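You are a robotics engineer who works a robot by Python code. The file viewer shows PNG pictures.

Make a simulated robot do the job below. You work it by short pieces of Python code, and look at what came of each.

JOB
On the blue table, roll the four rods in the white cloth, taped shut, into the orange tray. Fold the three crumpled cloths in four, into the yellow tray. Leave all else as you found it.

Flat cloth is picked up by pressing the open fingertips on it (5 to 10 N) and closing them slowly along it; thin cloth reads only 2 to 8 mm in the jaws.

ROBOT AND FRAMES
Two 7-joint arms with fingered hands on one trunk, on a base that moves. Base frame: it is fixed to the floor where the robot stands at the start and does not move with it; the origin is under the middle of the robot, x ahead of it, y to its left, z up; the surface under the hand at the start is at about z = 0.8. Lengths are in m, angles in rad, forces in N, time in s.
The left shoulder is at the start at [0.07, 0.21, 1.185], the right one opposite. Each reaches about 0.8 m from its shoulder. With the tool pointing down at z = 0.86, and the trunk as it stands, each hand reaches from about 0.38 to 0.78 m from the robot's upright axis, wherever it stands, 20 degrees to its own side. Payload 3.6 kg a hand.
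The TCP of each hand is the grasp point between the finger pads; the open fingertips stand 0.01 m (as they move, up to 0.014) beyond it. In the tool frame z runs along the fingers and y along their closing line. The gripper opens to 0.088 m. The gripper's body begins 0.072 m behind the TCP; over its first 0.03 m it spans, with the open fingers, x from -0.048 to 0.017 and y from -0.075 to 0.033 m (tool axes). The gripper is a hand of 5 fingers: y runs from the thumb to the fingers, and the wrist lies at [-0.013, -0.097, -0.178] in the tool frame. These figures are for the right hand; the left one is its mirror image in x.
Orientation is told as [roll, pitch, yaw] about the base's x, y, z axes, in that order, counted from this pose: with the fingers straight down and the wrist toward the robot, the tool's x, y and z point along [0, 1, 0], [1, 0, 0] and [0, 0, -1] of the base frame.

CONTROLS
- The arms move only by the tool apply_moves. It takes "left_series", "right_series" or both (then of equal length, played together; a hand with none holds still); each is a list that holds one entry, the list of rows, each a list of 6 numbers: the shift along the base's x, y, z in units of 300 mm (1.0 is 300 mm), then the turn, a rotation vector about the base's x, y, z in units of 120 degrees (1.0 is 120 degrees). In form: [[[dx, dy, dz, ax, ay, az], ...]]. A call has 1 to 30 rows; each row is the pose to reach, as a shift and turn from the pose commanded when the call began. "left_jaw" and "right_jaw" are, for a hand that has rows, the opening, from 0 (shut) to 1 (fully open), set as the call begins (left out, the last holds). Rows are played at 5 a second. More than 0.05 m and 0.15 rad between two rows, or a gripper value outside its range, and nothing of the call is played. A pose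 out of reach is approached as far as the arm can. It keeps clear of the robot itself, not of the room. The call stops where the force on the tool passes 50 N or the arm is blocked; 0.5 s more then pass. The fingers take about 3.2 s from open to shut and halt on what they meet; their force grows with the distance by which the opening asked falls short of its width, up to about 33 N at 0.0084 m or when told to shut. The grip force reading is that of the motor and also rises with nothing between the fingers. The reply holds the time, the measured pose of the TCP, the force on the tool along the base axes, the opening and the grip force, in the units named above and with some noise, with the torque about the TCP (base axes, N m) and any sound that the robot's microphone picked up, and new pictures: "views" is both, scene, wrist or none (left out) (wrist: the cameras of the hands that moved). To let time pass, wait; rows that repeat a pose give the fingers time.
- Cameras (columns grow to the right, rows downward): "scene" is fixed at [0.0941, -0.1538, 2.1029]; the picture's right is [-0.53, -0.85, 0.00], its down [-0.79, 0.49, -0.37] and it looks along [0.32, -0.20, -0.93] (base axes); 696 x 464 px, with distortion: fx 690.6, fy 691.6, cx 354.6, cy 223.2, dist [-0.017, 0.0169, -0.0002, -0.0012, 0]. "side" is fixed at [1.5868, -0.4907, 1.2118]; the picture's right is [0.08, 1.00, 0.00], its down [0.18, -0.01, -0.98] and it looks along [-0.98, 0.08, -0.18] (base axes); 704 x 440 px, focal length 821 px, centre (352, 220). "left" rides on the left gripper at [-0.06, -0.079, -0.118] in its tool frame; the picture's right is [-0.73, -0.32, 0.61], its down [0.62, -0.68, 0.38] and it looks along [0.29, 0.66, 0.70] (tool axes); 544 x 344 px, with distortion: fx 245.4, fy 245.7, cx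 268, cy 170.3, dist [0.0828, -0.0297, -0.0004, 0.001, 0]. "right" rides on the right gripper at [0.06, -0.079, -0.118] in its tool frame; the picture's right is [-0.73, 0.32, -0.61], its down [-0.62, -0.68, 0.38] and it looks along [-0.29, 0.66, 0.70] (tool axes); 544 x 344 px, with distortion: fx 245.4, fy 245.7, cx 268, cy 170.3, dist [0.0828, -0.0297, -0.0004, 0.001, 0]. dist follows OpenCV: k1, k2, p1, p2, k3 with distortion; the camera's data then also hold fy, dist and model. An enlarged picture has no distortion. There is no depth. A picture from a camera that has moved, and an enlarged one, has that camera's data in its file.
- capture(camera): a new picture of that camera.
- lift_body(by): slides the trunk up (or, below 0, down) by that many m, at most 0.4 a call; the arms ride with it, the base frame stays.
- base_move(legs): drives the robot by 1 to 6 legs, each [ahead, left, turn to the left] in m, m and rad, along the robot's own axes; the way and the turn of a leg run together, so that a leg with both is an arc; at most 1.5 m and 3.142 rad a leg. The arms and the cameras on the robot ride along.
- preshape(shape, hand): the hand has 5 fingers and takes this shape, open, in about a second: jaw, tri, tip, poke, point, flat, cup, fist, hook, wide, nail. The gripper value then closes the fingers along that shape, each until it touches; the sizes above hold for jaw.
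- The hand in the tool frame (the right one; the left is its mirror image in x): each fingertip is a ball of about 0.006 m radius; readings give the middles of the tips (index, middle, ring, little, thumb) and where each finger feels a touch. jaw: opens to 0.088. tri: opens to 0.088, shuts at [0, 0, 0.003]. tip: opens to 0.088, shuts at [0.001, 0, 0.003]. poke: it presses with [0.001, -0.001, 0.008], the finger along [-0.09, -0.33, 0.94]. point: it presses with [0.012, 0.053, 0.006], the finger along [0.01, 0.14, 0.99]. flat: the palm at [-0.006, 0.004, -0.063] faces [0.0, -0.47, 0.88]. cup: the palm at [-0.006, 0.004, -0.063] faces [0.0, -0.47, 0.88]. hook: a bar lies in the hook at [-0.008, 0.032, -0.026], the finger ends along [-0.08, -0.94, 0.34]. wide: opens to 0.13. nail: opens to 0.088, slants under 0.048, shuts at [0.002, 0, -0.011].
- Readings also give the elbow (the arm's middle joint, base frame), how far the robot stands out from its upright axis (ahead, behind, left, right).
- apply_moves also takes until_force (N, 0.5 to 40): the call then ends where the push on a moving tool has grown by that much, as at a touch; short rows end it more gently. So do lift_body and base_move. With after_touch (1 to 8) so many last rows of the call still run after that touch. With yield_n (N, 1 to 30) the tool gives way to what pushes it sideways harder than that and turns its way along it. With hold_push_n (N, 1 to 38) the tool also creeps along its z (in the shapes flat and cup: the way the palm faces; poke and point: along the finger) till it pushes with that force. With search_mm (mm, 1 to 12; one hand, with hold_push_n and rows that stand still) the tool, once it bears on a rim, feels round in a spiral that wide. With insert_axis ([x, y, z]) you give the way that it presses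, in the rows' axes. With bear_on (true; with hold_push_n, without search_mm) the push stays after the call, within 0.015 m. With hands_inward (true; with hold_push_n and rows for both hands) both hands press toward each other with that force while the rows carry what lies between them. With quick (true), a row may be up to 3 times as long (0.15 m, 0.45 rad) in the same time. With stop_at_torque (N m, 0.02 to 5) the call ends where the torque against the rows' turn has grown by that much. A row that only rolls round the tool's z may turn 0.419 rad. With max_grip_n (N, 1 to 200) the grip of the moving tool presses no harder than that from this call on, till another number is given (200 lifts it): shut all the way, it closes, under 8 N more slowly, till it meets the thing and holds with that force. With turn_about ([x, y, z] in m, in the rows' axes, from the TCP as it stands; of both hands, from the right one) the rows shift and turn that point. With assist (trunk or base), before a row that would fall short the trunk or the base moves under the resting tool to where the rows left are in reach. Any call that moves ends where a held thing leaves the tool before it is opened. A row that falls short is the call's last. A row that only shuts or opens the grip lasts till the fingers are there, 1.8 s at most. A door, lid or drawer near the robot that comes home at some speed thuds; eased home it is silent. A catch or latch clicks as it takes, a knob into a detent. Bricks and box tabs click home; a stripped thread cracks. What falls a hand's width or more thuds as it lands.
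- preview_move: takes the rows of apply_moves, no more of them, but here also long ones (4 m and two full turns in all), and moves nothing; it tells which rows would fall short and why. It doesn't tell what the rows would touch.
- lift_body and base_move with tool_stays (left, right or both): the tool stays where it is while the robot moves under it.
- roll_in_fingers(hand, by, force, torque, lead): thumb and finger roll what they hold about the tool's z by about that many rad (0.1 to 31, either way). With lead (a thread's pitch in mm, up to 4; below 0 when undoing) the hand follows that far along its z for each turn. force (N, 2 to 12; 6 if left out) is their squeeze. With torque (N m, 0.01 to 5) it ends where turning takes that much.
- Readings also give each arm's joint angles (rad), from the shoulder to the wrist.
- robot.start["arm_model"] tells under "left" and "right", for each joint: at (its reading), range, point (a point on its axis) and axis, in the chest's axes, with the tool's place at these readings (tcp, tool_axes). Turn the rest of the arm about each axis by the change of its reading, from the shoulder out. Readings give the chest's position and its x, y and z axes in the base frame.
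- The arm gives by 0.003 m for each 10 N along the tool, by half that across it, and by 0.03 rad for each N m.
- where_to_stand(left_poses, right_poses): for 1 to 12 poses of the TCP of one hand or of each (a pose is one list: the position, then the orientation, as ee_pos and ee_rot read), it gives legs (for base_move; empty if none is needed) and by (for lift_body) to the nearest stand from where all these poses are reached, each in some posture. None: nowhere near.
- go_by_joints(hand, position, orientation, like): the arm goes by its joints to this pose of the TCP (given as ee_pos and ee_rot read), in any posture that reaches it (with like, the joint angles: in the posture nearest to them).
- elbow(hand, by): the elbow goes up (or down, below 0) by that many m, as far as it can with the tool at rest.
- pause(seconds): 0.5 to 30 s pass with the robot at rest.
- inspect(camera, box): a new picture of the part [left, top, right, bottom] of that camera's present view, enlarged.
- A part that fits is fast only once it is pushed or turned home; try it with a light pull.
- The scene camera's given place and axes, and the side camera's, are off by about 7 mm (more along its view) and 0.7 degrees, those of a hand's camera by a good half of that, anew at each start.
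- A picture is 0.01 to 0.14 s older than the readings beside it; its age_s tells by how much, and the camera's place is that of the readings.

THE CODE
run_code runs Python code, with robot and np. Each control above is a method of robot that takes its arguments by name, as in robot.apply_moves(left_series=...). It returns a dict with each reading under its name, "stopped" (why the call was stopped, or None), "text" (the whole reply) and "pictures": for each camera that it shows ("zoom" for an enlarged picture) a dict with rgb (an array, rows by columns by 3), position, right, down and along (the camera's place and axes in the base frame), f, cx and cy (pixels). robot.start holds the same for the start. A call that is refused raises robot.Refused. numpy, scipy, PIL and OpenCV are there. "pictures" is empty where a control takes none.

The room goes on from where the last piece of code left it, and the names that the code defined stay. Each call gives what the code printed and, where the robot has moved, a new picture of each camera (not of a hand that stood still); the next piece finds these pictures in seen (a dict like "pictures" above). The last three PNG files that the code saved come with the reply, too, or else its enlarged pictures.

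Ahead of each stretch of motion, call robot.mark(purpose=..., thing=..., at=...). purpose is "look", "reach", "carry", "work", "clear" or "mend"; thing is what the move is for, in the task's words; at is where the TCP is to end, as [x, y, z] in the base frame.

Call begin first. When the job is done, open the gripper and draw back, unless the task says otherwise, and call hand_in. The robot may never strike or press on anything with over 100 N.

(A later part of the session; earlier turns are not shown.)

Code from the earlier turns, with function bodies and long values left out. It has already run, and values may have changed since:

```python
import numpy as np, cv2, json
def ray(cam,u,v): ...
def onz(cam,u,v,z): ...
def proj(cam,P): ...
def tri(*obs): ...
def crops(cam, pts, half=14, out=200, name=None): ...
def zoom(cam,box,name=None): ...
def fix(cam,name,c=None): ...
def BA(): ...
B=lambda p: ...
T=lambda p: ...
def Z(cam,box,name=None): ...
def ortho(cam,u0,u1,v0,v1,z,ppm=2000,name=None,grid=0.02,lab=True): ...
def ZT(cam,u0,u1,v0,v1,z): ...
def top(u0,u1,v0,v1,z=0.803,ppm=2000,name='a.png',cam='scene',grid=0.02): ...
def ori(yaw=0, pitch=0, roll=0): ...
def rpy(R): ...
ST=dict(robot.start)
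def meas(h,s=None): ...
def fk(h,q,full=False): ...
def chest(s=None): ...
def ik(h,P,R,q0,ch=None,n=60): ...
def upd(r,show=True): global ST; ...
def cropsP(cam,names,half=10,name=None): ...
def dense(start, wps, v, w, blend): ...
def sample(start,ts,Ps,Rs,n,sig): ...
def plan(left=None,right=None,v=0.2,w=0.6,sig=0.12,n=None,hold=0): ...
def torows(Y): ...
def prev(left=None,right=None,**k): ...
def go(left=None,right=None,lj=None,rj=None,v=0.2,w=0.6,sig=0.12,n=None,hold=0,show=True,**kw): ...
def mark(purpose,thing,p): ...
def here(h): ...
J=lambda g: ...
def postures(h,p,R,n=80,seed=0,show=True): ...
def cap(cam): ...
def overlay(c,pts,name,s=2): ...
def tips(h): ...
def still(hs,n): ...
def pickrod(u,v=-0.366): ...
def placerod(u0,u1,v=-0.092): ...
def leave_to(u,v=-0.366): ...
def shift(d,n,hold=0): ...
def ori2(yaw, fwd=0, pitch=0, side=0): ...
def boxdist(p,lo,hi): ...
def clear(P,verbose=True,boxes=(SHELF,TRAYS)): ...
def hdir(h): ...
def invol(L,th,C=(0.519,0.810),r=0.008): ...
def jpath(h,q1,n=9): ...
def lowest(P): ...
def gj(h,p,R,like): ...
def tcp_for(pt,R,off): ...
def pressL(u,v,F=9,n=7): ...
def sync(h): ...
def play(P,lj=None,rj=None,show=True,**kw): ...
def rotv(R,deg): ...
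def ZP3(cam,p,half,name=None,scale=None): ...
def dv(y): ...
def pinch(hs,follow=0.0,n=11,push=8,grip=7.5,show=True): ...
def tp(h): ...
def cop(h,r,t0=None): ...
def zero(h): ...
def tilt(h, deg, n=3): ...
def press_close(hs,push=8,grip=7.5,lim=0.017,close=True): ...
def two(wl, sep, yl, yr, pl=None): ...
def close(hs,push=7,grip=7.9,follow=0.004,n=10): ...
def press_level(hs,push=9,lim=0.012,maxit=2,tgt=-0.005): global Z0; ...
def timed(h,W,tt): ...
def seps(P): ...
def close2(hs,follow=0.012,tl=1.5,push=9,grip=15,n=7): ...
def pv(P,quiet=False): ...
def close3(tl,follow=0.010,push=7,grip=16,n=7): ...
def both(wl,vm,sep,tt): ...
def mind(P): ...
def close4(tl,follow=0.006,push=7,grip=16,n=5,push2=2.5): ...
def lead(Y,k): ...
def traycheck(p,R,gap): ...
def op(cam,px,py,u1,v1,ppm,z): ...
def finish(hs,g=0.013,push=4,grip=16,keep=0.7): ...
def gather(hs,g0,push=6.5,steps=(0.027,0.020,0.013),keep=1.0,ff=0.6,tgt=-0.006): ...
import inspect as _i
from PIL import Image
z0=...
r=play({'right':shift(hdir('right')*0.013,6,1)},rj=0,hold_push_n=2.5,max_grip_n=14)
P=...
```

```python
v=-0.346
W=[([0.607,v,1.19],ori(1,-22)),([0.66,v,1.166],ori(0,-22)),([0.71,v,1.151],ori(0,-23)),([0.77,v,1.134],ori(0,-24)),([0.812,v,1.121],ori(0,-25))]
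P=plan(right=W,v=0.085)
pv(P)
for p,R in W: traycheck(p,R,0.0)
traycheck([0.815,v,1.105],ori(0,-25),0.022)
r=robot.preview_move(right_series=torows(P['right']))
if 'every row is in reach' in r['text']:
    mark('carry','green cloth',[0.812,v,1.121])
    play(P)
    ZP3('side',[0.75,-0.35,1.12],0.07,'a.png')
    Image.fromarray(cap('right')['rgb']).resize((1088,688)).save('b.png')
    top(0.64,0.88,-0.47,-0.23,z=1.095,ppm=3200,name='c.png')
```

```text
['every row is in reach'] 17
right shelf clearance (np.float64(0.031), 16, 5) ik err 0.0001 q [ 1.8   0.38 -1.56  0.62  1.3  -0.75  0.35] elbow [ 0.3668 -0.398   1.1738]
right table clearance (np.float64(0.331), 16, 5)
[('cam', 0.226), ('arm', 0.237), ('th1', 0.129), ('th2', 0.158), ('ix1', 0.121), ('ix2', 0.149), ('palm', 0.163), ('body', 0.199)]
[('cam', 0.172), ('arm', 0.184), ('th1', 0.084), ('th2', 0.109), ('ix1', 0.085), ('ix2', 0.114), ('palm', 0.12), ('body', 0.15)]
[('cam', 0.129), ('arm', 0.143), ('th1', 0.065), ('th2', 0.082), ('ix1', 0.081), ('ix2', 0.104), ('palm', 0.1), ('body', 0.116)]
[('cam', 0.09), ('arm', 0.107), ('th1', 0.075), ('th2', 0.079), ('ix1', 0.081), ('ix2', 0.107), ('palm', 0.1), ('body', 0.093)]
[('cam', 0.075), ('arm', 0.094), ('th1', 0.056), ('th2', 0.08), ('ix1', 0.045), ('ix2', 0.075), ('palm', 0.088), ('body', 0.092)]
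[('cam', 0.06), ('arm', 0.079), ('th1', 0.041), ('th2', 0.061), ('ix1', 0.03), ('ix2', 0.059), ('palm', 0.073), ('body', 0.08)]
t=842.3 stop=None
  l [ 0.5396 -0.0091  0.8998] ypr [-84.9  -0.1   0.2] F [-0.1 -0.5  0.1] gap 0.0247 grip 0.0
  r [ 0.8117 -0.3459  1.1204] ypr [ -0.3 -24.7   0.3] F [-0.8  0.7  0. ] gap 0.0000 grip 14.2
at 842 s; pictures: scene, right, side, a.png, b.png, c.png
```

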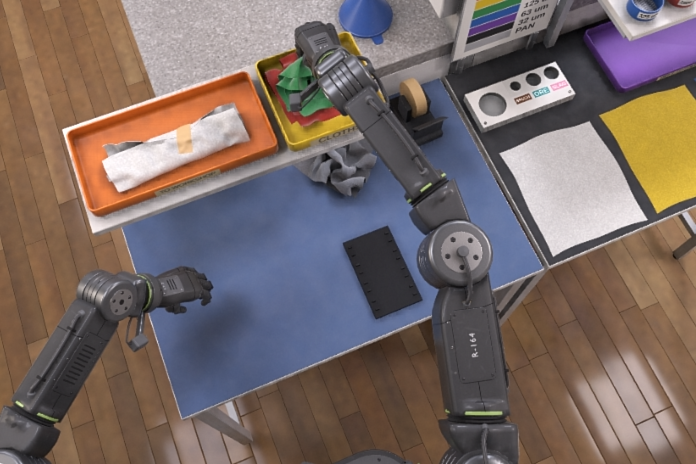

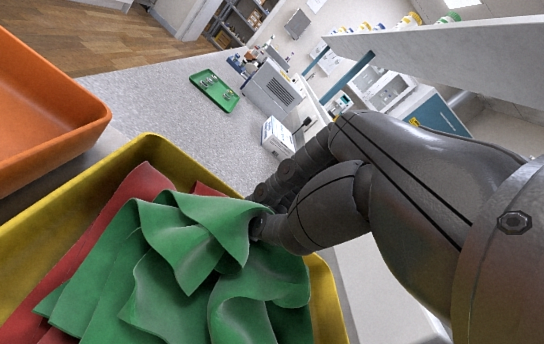

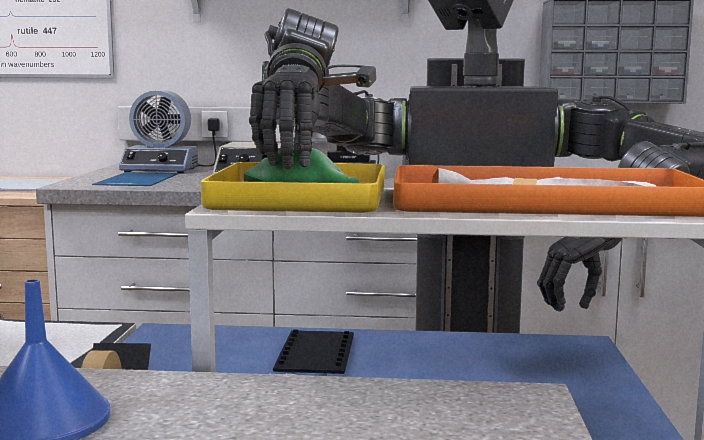

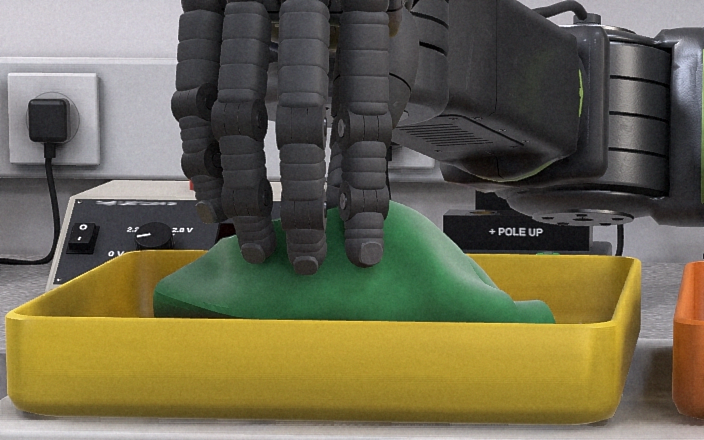

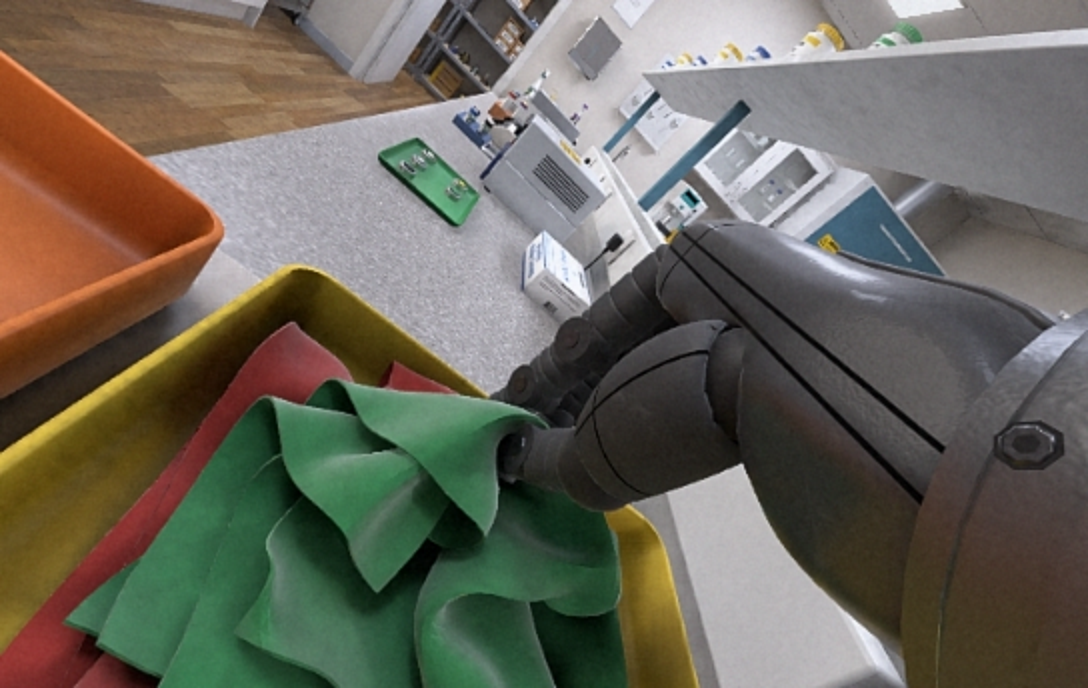

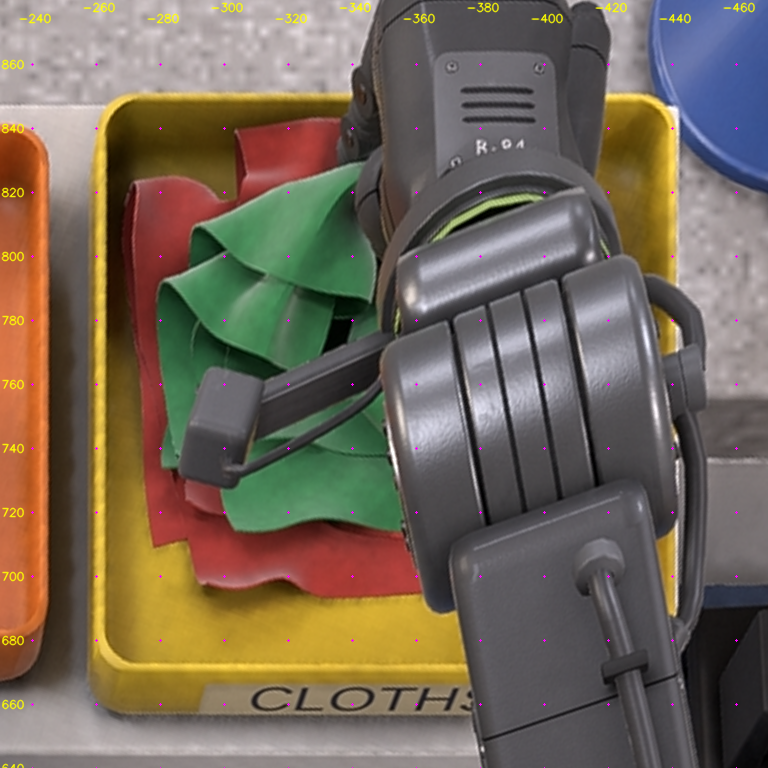

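```python
print(here('right'),ST['right_grip_force'])
v=-0.346
W=[([0.813,v,1.109],ori(0,-30))]
P=plan(right=W,v=0.04,w=0.2)
traycheck([0.813,v,1.109],ori(0,-30),0.0);traycheck([0.822,v,1.114],ori(0,-30),0.022);traycheck([0.838,v,1.116],ori(0,-35),0.022)
P2=plan(right=[([0.822,v,1.114],ori(0,-31)),([0.838,v,1.116],ori(0,-36))],v=0.04,w=0.2)
print(robot.preview_move(right_series=torows(P2['right']))['text'][:300])
r=robot.preview_move(right_series=torows(P['right']))
if 'every row is in reach' in r['text']:
    mark('carry','green cloth',[0.813,v,1.109])
    play(P)
    print(tp('right'))
    ZP3('side',[0.75,-0.35,1.12],0.07,'a.png')
    Image.fromarray(cap('right')['rgb']).resize((1088,688)).save('b.png')
    top(0.64,0.88,-0.47,-0.23,z=1.095,ppm=3200,name='c.png')
```

```text
[ 0.812 -0.346  1.121] 14.2
[('cam', 0.052), ('arm', 0.071), ('th1', 0.048), ('th2', 0.063), ('ix1', 0.036), ('ix2', 0.065), ('palm', 0.079), ('body', 0.072)]
[('cam', 0.058), ('arm', 0.078), ('th1', 0.047), ('th2', 0.066), ('ix1', 0.04), ('ix2', 0.067), ('palm', 0.077), ('body', 0.081)]
[('cam', 0.049), ('arm', 0.073), ('th1', 0.036), ('th2', 0.063), ('ix1', 0.042), ('ix2', 0.066), ('palm', 0.07), ('body', 0.082)]
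every row is in reach
right fingertips at the last pose, as now bent (base frame): [[0.772, -0.468, 1.113], [0.773, -0.485, 1.113], [0.766, -0.499, 1.115], [0.759, -0.511, 1.123], [0.764, -0.475, 1.107]]
t=843.5 stop=None
  l [ 0.5396 -0.009   0.8998] ypr [-84.9  -0.1   0.2] F [-0.2 -0.6  0.1] gap 0.0247 grip 0.0
  r [ 0.8128 -0.3457  1.1084] ypr [ -0.4 -29.9   0.3] F [-0.8  0.6  0.9] gap 0.0000 grip 14.3
[[ 0.8132 -0.337   1.1062]
 [ 0.8173 -0.354   1.1062]
 [ 0.8119 -0.3687  1.1077]
 [ 0.8076 -0.3817  1.1169]
 [ 0.8056 -0.3456  1.1002]]
at 843 s; pictures: scene, right, side, a.png, b.png, c.png
```

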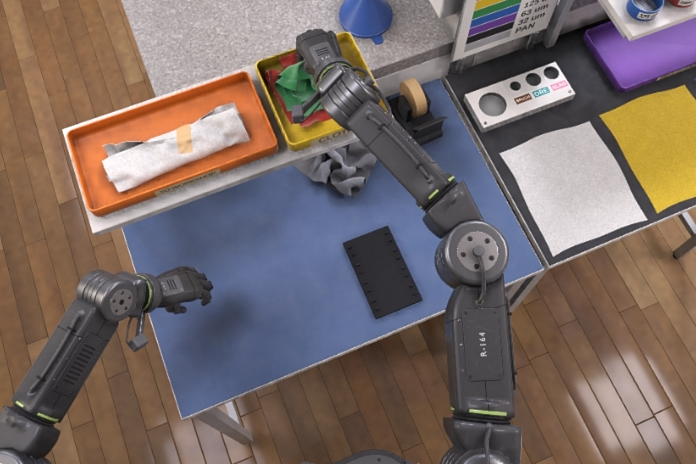

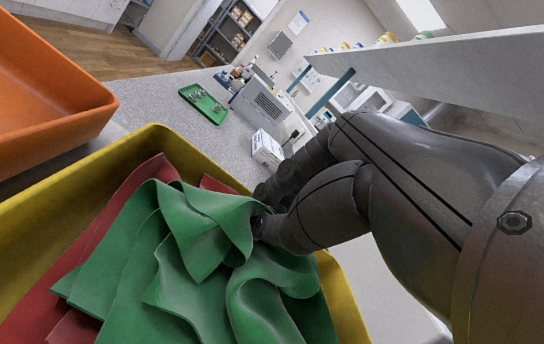

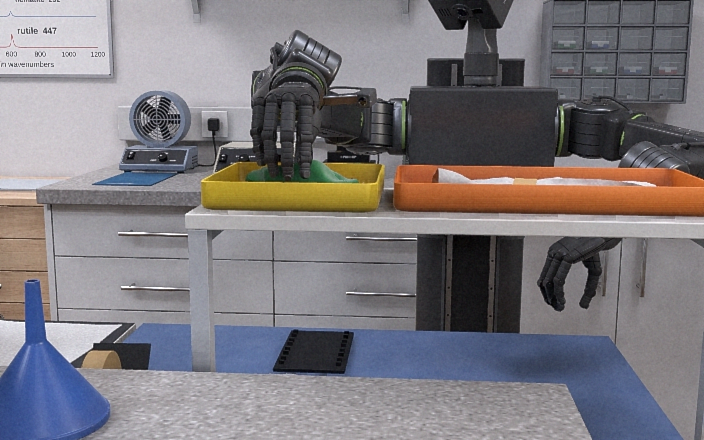

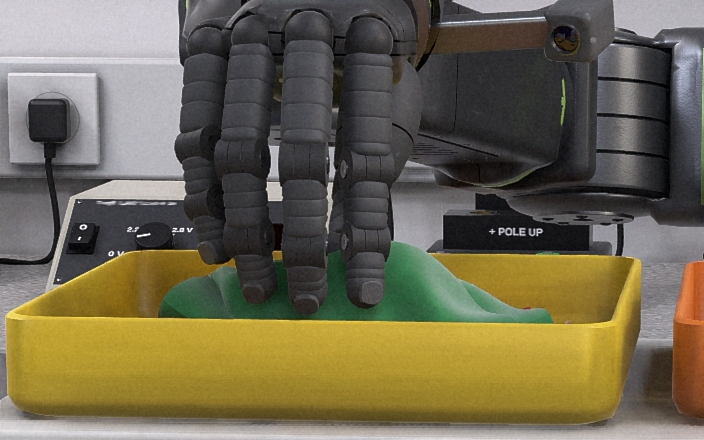

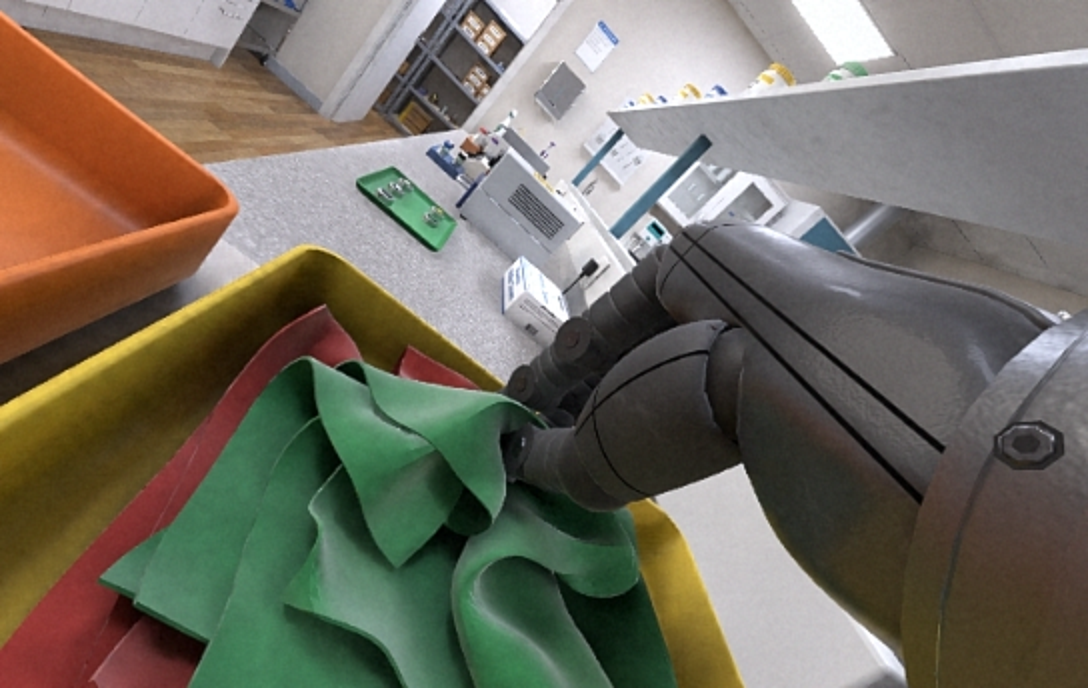

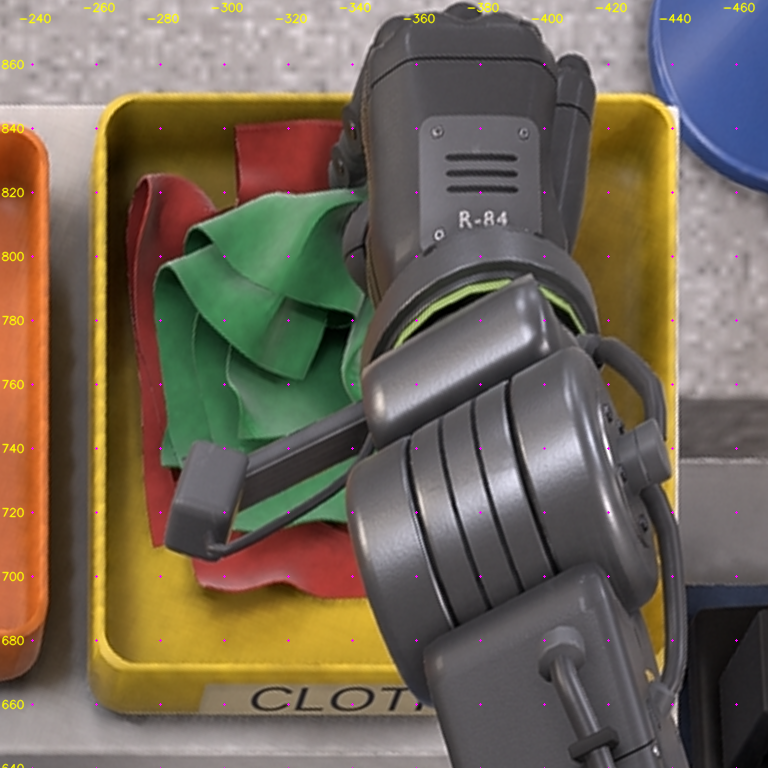

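```python
v=-0.346
W=[([0.822,v,1.113],ori(0,-31),0.016),([0.834,v,1.115],ori(0,-35),0.025),([0.826,v-0.004,1.16],ori(2,-35),0.08),([0.76,-0.42,1.20],ori(35,-18,-18),0.14),([0.72,-0.47,1.20],ori(60,-5,-30),0.14)]
P=plan(right=W,v=0.12,w=0.6)
pv(P)
r=robot.preview_move(right_series=torows(P['right']))
if 'every row is in reach' in r['text']:
    mark('clear','green cloth',[0.72,-0.47,1.20])
    play(P,rj=J(0.021))
    ZP3('side',[0.75,-0.35,1.11],0.07,'a.png')
    Image.fromarray(cap('right')['rgb']).resize((1088,688)).save('b.png')
    top(0.64,0.88,-0.47,-0.23,z=1.095,ppm=3200,name='c.png')
```

```text
['right hand would fall short: row 16, 17, 18, 19, 20 (row 16: the arm is stretched; short by 0.015 m and 0.122 rad; the last pose is in reach with the trunk moved by 0.05 m; with assist the robot looks for a place from which the rows are in reach)'] 20
right shelf clearance (np.float64(0.021), 0, 5) ik err 0.0093 q [ 1.98  0.45 -1.26  0.2   1.75 -1.35 -1.42] elbow [ 0.3405 -0.4188  1.2297]
right table clearance (np.float64(0.321), 0, 5)
at 843 s; pictures: scene, side
```

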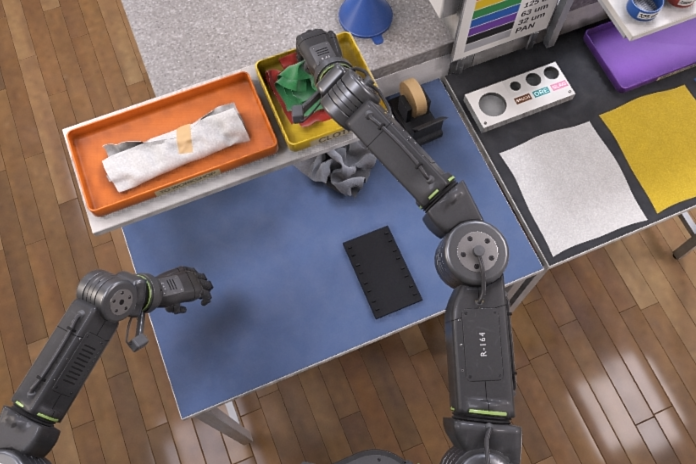

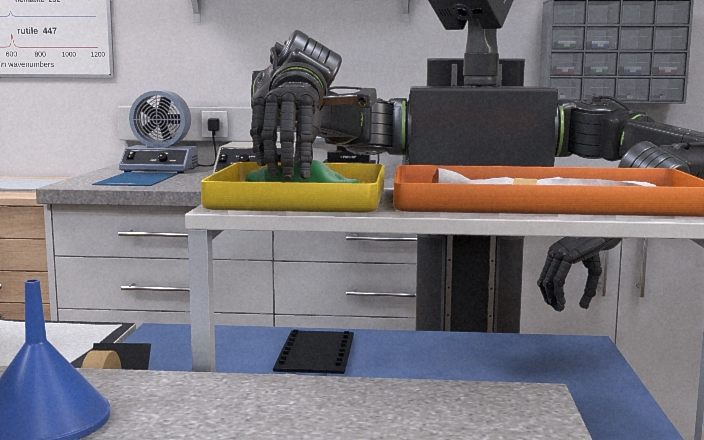

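```python
v=-0.346
W=[([0.822,v,1.113],ori(0,-31),0.016),([0.834,v,1.115],ori(0,-35),0.025),([0.822,v-0.004,1.158],ori(2,-35),0.08),([0.74,-0.40,1.175],ori(35,-18,-22),0.14),([0.68,-0.43,1.17],ori(68,-2,-38),0.14)]
P=plan(right=W,v=0.12,w=0.6)
pv(P)
r=robot.preview_move(right_series=torows(P['right']))
if 'every row is in reach' in r['text']:
    mark('clear','green cloth',[0.68,-0.43,1.17])
    play(P,rj=J(0.021))
    ZP3('side',[0.75,-0.35,1.11],0.07,'a.png')
    Image.fromarray(cap('right')['rgb']).resize((1088,688)).save('b.png')
    top(0.64,0.88,-0.47,-0.23,z=1.095,ppm=3200,name='c.png')
```

```text
['every row is in reach'] 21
right shelf clearance (np.float64(0.021), 0, 5) ik err 0.0002 q [ 1.88  0.85 -1.36  1.08  1.78 -1.16 -1.15] elbow [ 0.2917 -0.5212  1.1801]
right table clearance (np.float64(0.321), 0, 5)
t=848.2 stop=None
  l [ 0.5397 -0.0096  0.8998] ypr [-84.9  -0.1   0.2] F [-0.1 -0.4  0. ] gap 0.0247 grip 0.0
  r [ 0.6795 -0.4304  1.1691] ypr [ 67.6  -2.3 -37.6] F [-0.2  0.1  0.5] gap 0.0211 grip 0.0
at 848 s; pictures: scene, right, side, a.png, b.png, c.png
```

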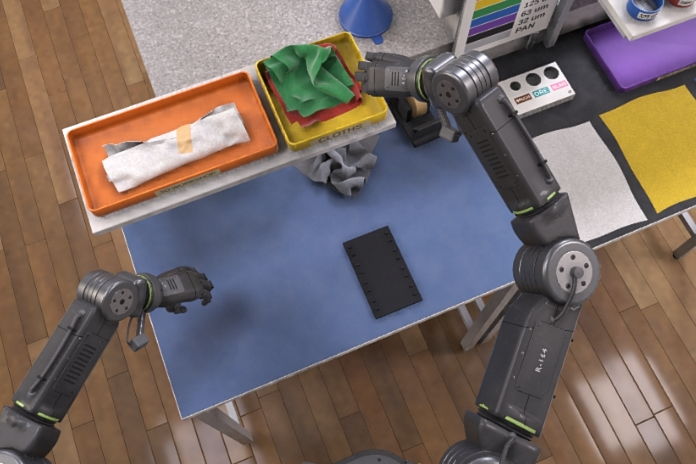

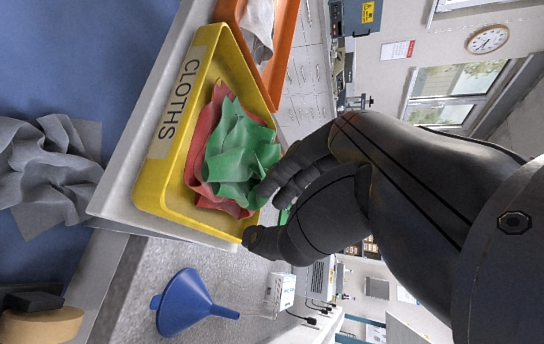

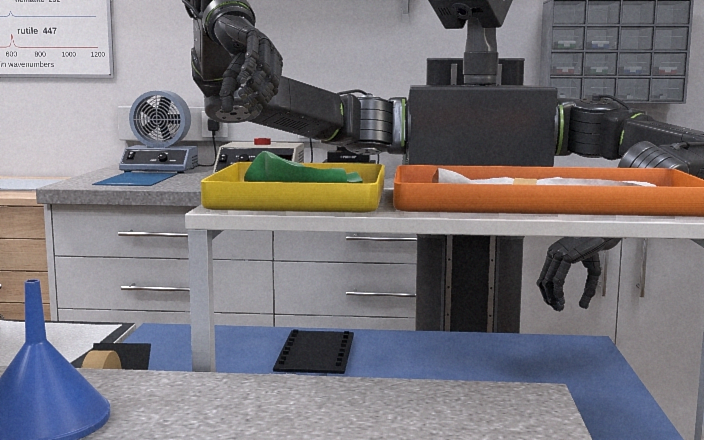

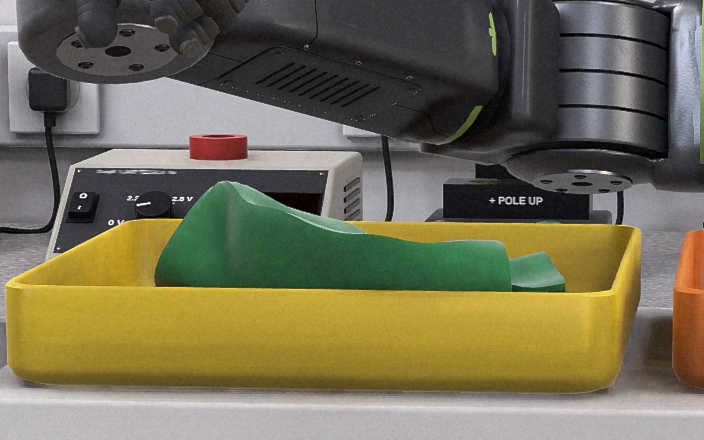

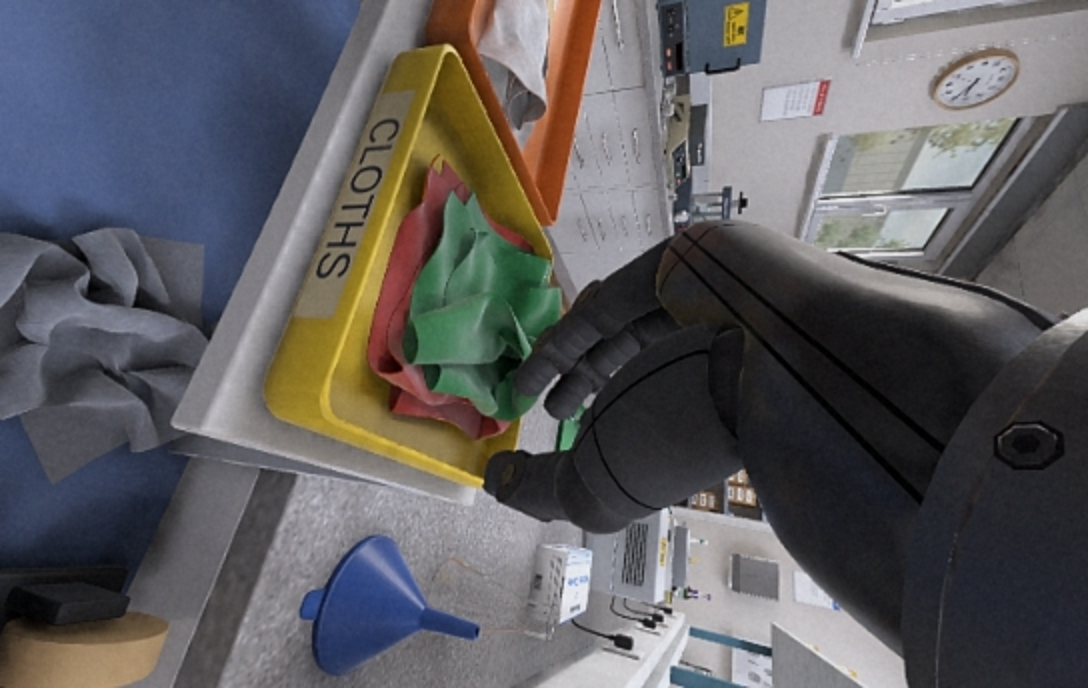

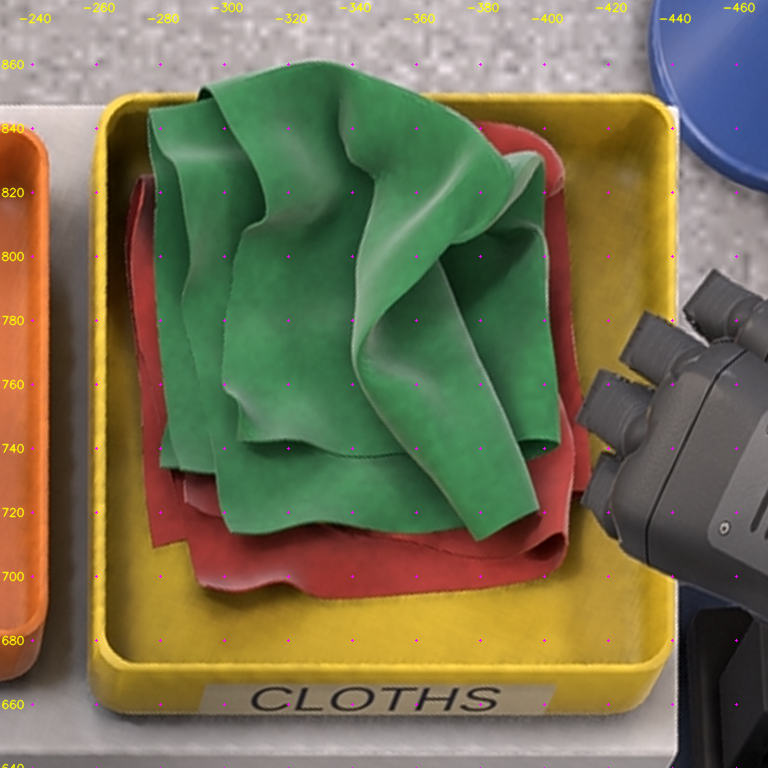

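```python
cr=ZP3('right',[0.775,-0.35,1.10],0.085,'a.png')
cs=top(0.68,0.88,-0.45,-0.25,z=1.10,ppm=4000,name='b.png')
ortho(cr,0.68,0.88,-0.45,-0.25,1.10,4000,'c.png',0.02)
print(T(cr['position']),cr['rgb'].shape)
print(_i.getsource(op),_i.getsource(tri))
```

```text
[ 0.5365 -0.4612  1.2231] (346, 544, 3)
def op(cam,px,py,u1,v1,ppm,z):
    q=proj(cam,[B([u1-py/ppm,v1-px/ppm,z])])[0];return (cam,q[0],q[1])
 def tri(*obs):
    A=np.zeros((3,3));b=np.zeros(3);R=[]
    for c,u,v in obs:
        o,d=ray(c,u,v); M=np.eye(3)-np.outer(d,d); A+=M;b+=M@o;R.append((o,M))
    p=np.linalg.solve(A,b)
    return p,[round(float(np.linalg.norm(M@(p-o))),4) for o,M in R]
at 848 s; pictures: a.png, b.png, c.png
```

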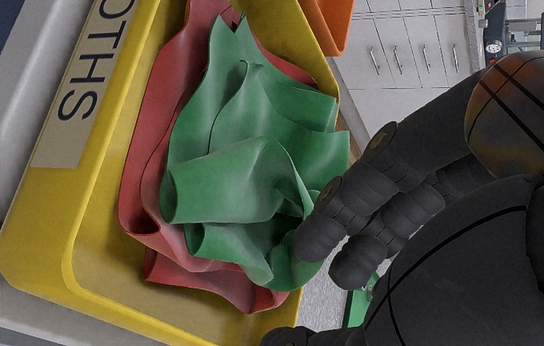

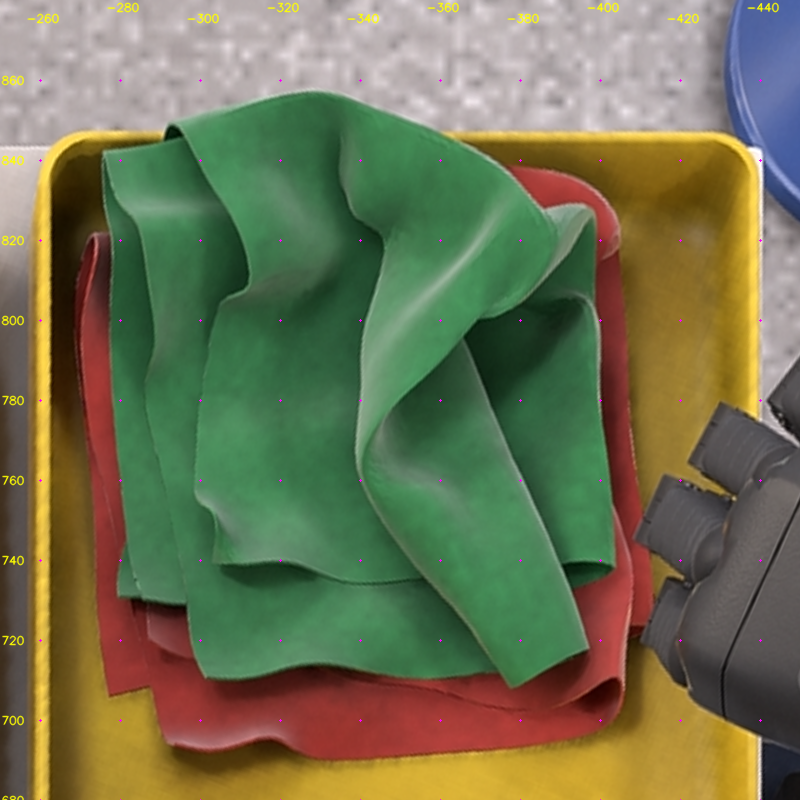

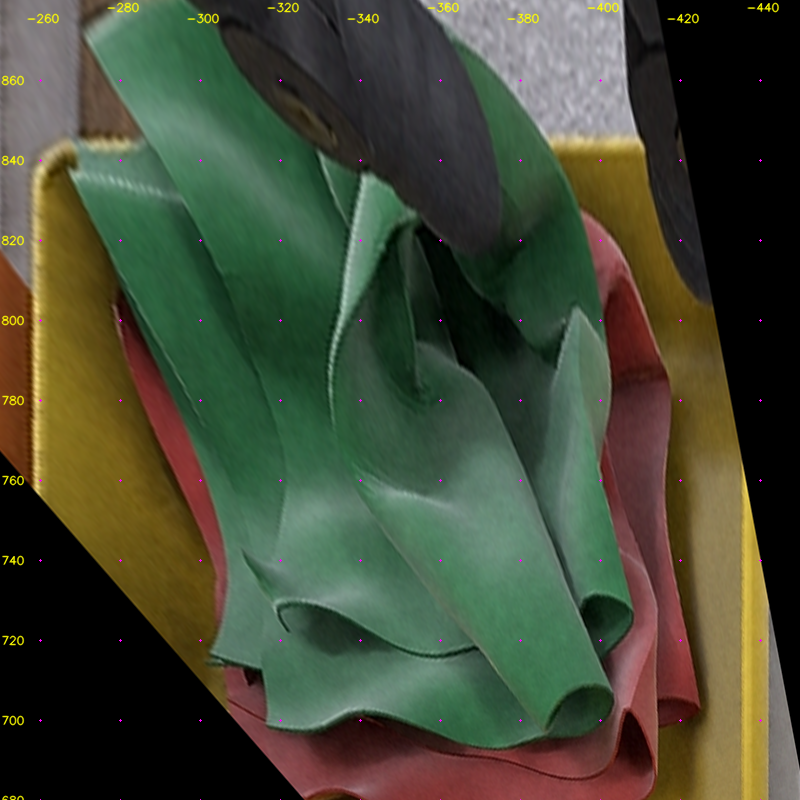

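```python
def t2(a,b):
    p,e=tri(op(cs,*a,0.88,-0.25,4000,1.10),op(cr,*b,0.88,-0.25,4000,1.10));return T(p),e
for n,a,b in [('band nearL',(512,686),(550,733)),('band nearR',(587,650),(610,697)),('L1 corner',(216,563),(286,630)),('L2 corner',(206,678),(270,728)),('low nearR',(614,566),(632,612)),('foldL outer',(167,133),(88,38)),('foldL inner',(104,152),(72,172)),('red nearR',(620,680),(632,710)),('band top',(372,440),(405,228))]:
    print(n,*t2(a,b))
sd=ZP3('side',[0.78,-0.35,1.11],0.05,'a.png')
for n,px in [('a',(0,0))]: pass
for p in ([0.80,-0.385,1.125],[0.845,-0.33,1.113],[0.77,-0.345,1.11]): print(proj(sd,[B(p)]))
```

```text
band nearL [ 0.7148 -0.3802  1.0873] [0.0012, 0.0012]
band nearR [ 0.7222 -0.3982  1.0896] [0.0017, 0.0017]
L1 corner [ 0.7462 -0.3054  1.0859] [0.0017, 0.0017]
L2 corner [ 0.7163 -0.3028  1.0876] [0.0014, 0.0014]
low nearR [ 0.7429 -0.4047  1.0909] [0.0014, 0.0014]
foldL outer [ 0.8384 -0.2901  1.1117] [0.0001, 0.0001]
foldL inner [ 0.8356 -0.2728  1.1036] [0.0039, 0.0039]
red nearR [ 0.7127 -0.4057  1.0936] [0.0012, 0.0012]
band top [ 0.7764 -0.3544  1.1094] [0.0159, 0.0159]
[[186.0956 164.3922]]
[[407.7246 246.0017]]
[[383.192  218.6858]]
at 848 s; pictures: a.png
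```

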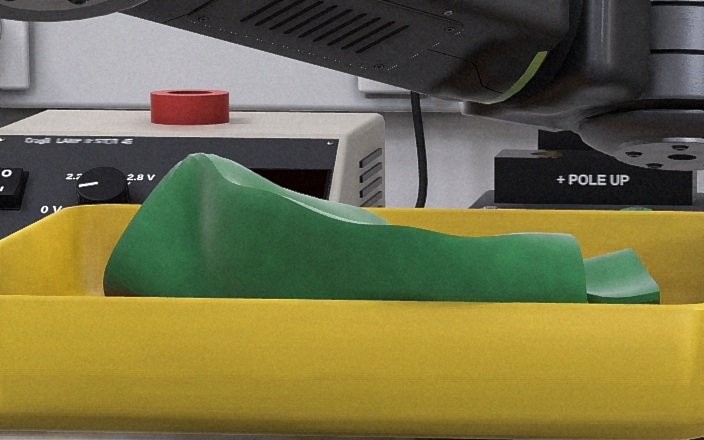

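```python
R=ori2(82,38,20);g=0.06;off=(0.005,0.0355,0.003)
pts=[[0.752,-0.335,1.140],[0.766,-0.324,1.106],[0.767,-0.325,1.0975],[0.765,-0.36,1.0985],[0.760,-0.398,1.100]]
W=[(tcp_for(p,R,off),R) for p in pts]
for p,_ in W:
    traycheck(p,R,g);print('   thumb',T(B(p)+R@np.array([0,-0.036,0.002])),'mid',T(B(p)+R@np.array([-0.009,0.036,0.003])),'ring',T(B(p)+R@np.array([-0.023,0.036,0.0])))
Pa=plan(right=[W[0],(W[1][0],R,0.08),(W[2][0],R,0.03)],v=0.12,w=0.6)
pv(Pa)
Pall=plan(right=W,v=0.12,w=0.6);print(robot.preview_move(right_series=torows(Pall['right']))['text'][:200])
```

```text
[('cam', 0.115), ('arm', 0.133), ('th1', 0.081), ('th2', 0.093), ('ix1', 0.066), ('ix2', 0.085), ('palm', 0.092), ('body', 0.118)]
   thumb [ 0.7329 -0.4019  1.1573] mid [ 0.7631 -0.3365  1.1484] ring [ 0.7724 -0.3374  1.1593]
[('cam', 0.078), ('arm', 0.097), ('th1', 0.06), ('th2', 0.066), ('ix1', 0.035), ('ix2', 0.05), ('palm', 0.064), ('body', 0.085)]
   thumb [ 0.7469 -0.3909  1.1233] mid [ 0.7771 -0.3255  1.1144] ring [ 0.7864 -0.3264  1.1253]
[('cam', 0.07), ('arm', 0.088), ('th1', 0.054), ('th2', 0.06), ('ix1', 0.032), ('ix2', 0.044), ('palm', 0.057), ('body', 0.077)]
   thumb [ 0.7479 -0.3919  1.1148] mid [ 0.7781 -0.3265  1.1059] ring [ 0.7874 -0.3274  1.1168]
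[('cam', 0.072), ('arm', 0.09), ('th1', 0.033), ('th2', 0.055), ('ix1', 0.036), ('ix2', 0.06), ('palm', 0.057), ('body', 0.077)]
   thumb [ 0.7459 -0.4269  1.1158] mid [ 0.7761 -0.3615  1.1069] ring [ 0.7854 -0.3624  1.1178]
[('cam', 0.077), ('arm', 0.093), ('th1', 0.035), ('th2', 0.051), ('ix1', 0.037), ('ix2', 0.059), ('palm', 0.055), ('body', 0.078)]
   thumb [ 0.7409 -0.4649  1.1173] mid [ 0.7711 -0.3995  1.1084] ring [ 0.7804 -0.4004  1.1193]
['every row is in reach'] 10
right shelf clearance (np.float64(-0.001), 9, 5) ik err 0.0002 q [ 1.82  0.41 -1.44  0.56  1.7  -1.16 -1.39] elbow [ 0.3628 -0.4047  1.1843]
right table clearance (np.float64(0.299), 9, 5)
every row is in reach
right fingertips at the last pose, as now bent (base frame): [[0.677, -0.533, 1.103], [0.688, -0.535, 1.112], [0.697, -0.538, 1.123], [0.702, -0.536, 1.138], [0.665, -0.562, 1.11
at 848 s; pictures: scene, side
```

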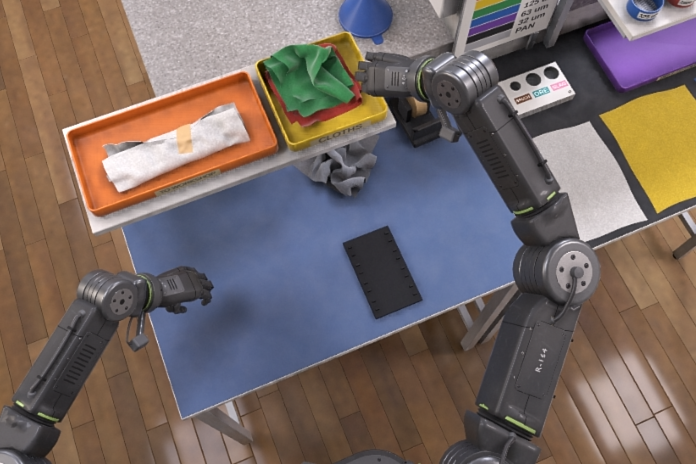

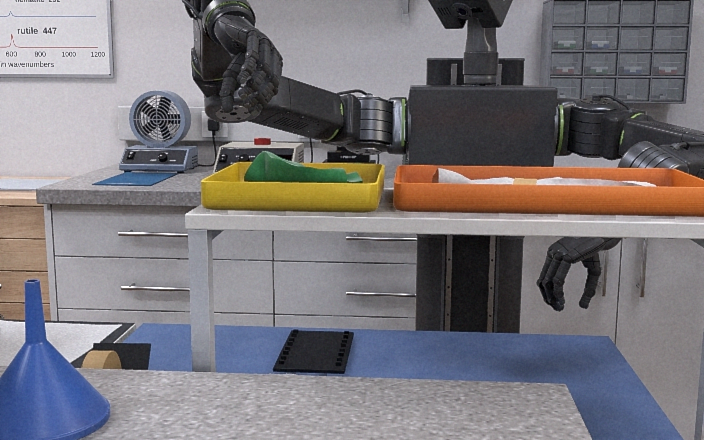

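```python
mark('mend','green cloth',W[2][0])
play(Pa,rj=J(g))
print(tp('right'))
Image.fromarray(cap('right')['rgb']).resize((1088,688)).save('a.png')
ZP3('side',[0.77,-0.35,1.11],0.06,'b.png')
```

```text
t=850.6 stop=None
  l [ 0.5397 -0.009   0.8998] ypr [-84.9  -0.1   0.2] F [ 0.  -0.9  0.4] gap 0.0247 grip 0.1
  r [ 0.7588 -0.3577  1.1103] ypr [ 71.1  10.9 -38.3] F [-0.4 -0.7  0.9] gap 0.0604 grip 0.0
[[ 0.7689 -0.3249  1.0974]
 [ 0.7795 -0.3262  1.1059]
 [ 0.7892 -0.3276  1.1181]
 [ 0.7931 -0.324   1.133 ]
 [ 0.7483 -0.3931  1.1148]]
at 851 s; pictures: scene, right, side, a.png, b.png
```

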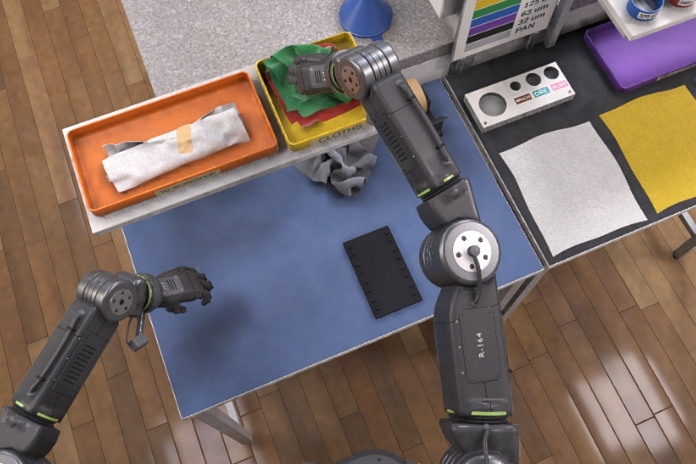

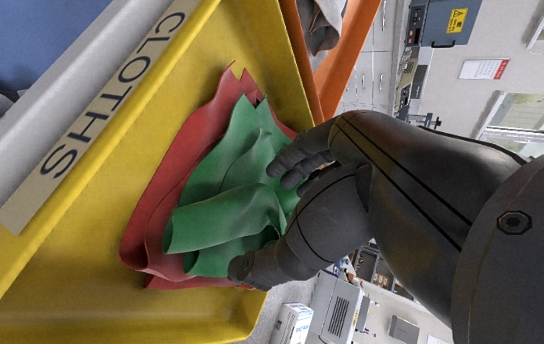

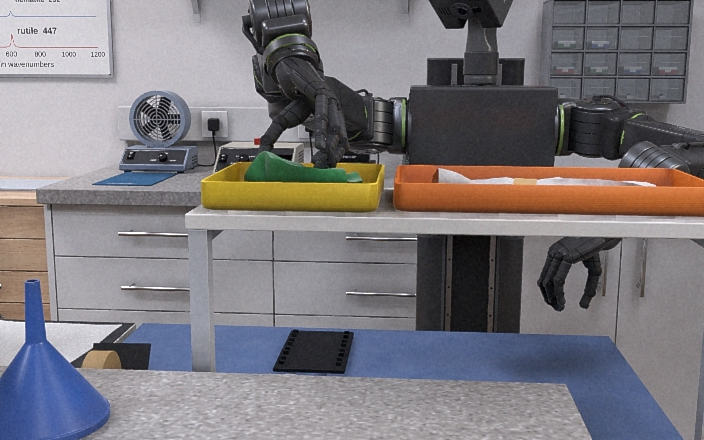

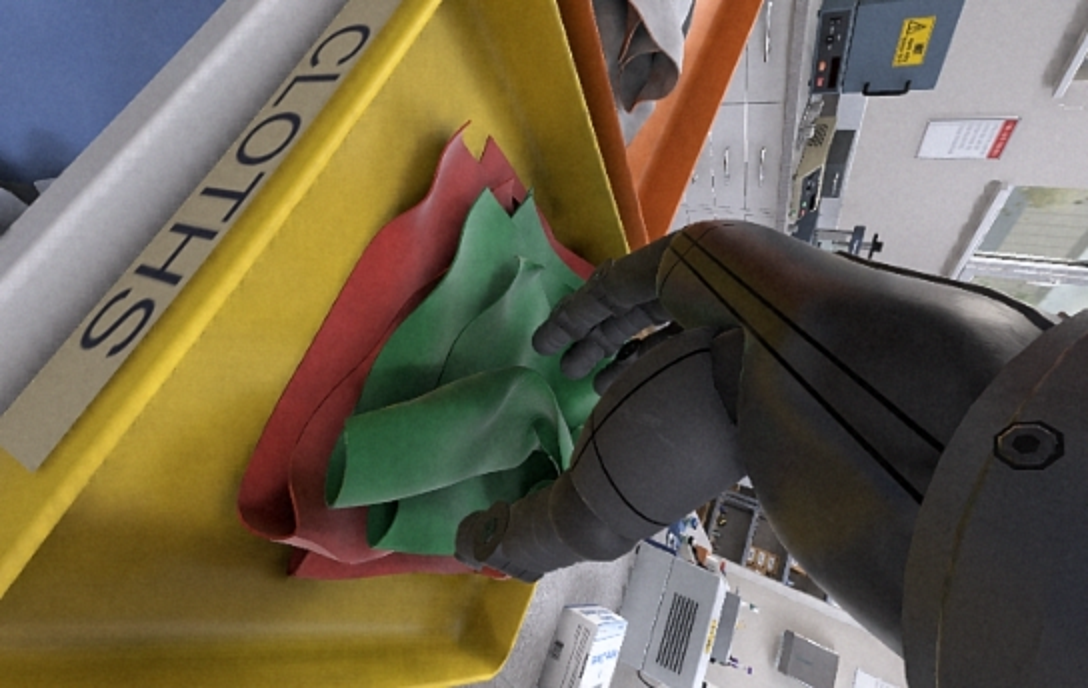

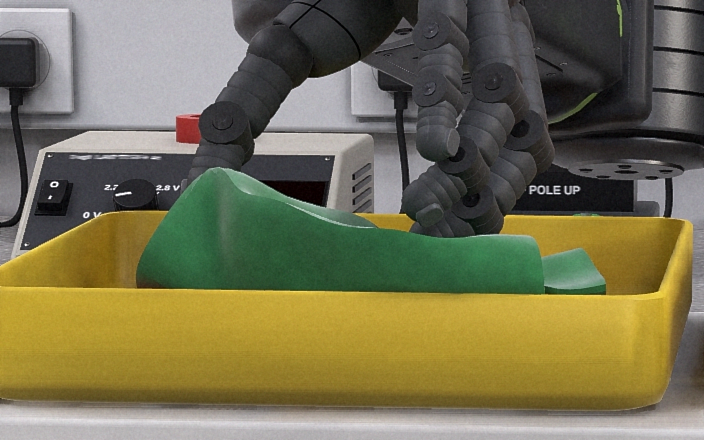

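```python
pts=[[0.767,-0.335,1.0955],[0.766,-0.36,1.097],[0.763,-0.385,1.099]]
P=plan(right=[(tcp_for(p,R,off),R) for p in pts],v=0.04)
mark('mend','green cloth',tcp_for(pts[-1],R,off))
r=play(P,until_force=5)
print(tp('right'))
Image.fromarray(cap('right')['rgb']).resize((1088,688)).save('a.png')
ZP3('side',[0.77,-0.35,1.11],0.06,'b.png')
top(0.68,0.88,-0.45,-0.25,z=1.095,ppm=4000,name='c.png')
```

```text
t=854.4 stop=None
  l [ 0.5396 -0.0093  0.8999] ypr [-84.9  -0.1   0.2] F [ 0.  -0.8  0.1] gap 0.0247 grip 0.0
  r [ 0.754  -0.4174  1.1113] ypr [ 71.1  10.9 -38.3] F [-0.6 -0.3  0.2] gap 0.0604 grip 0.0
[[ 0.7642 -0.3847  1.0984]
 [ 0.7747 -0.386   1.1069]
 [ 0.7844 -0.3874  1.1191]
 [ 0.7883 -0.3838  1.134 ]
 [ 0.7435 -0.4529  1.1158]]
at 854 s; pictures: scene, right, side, a.png, b.png, c.png
```

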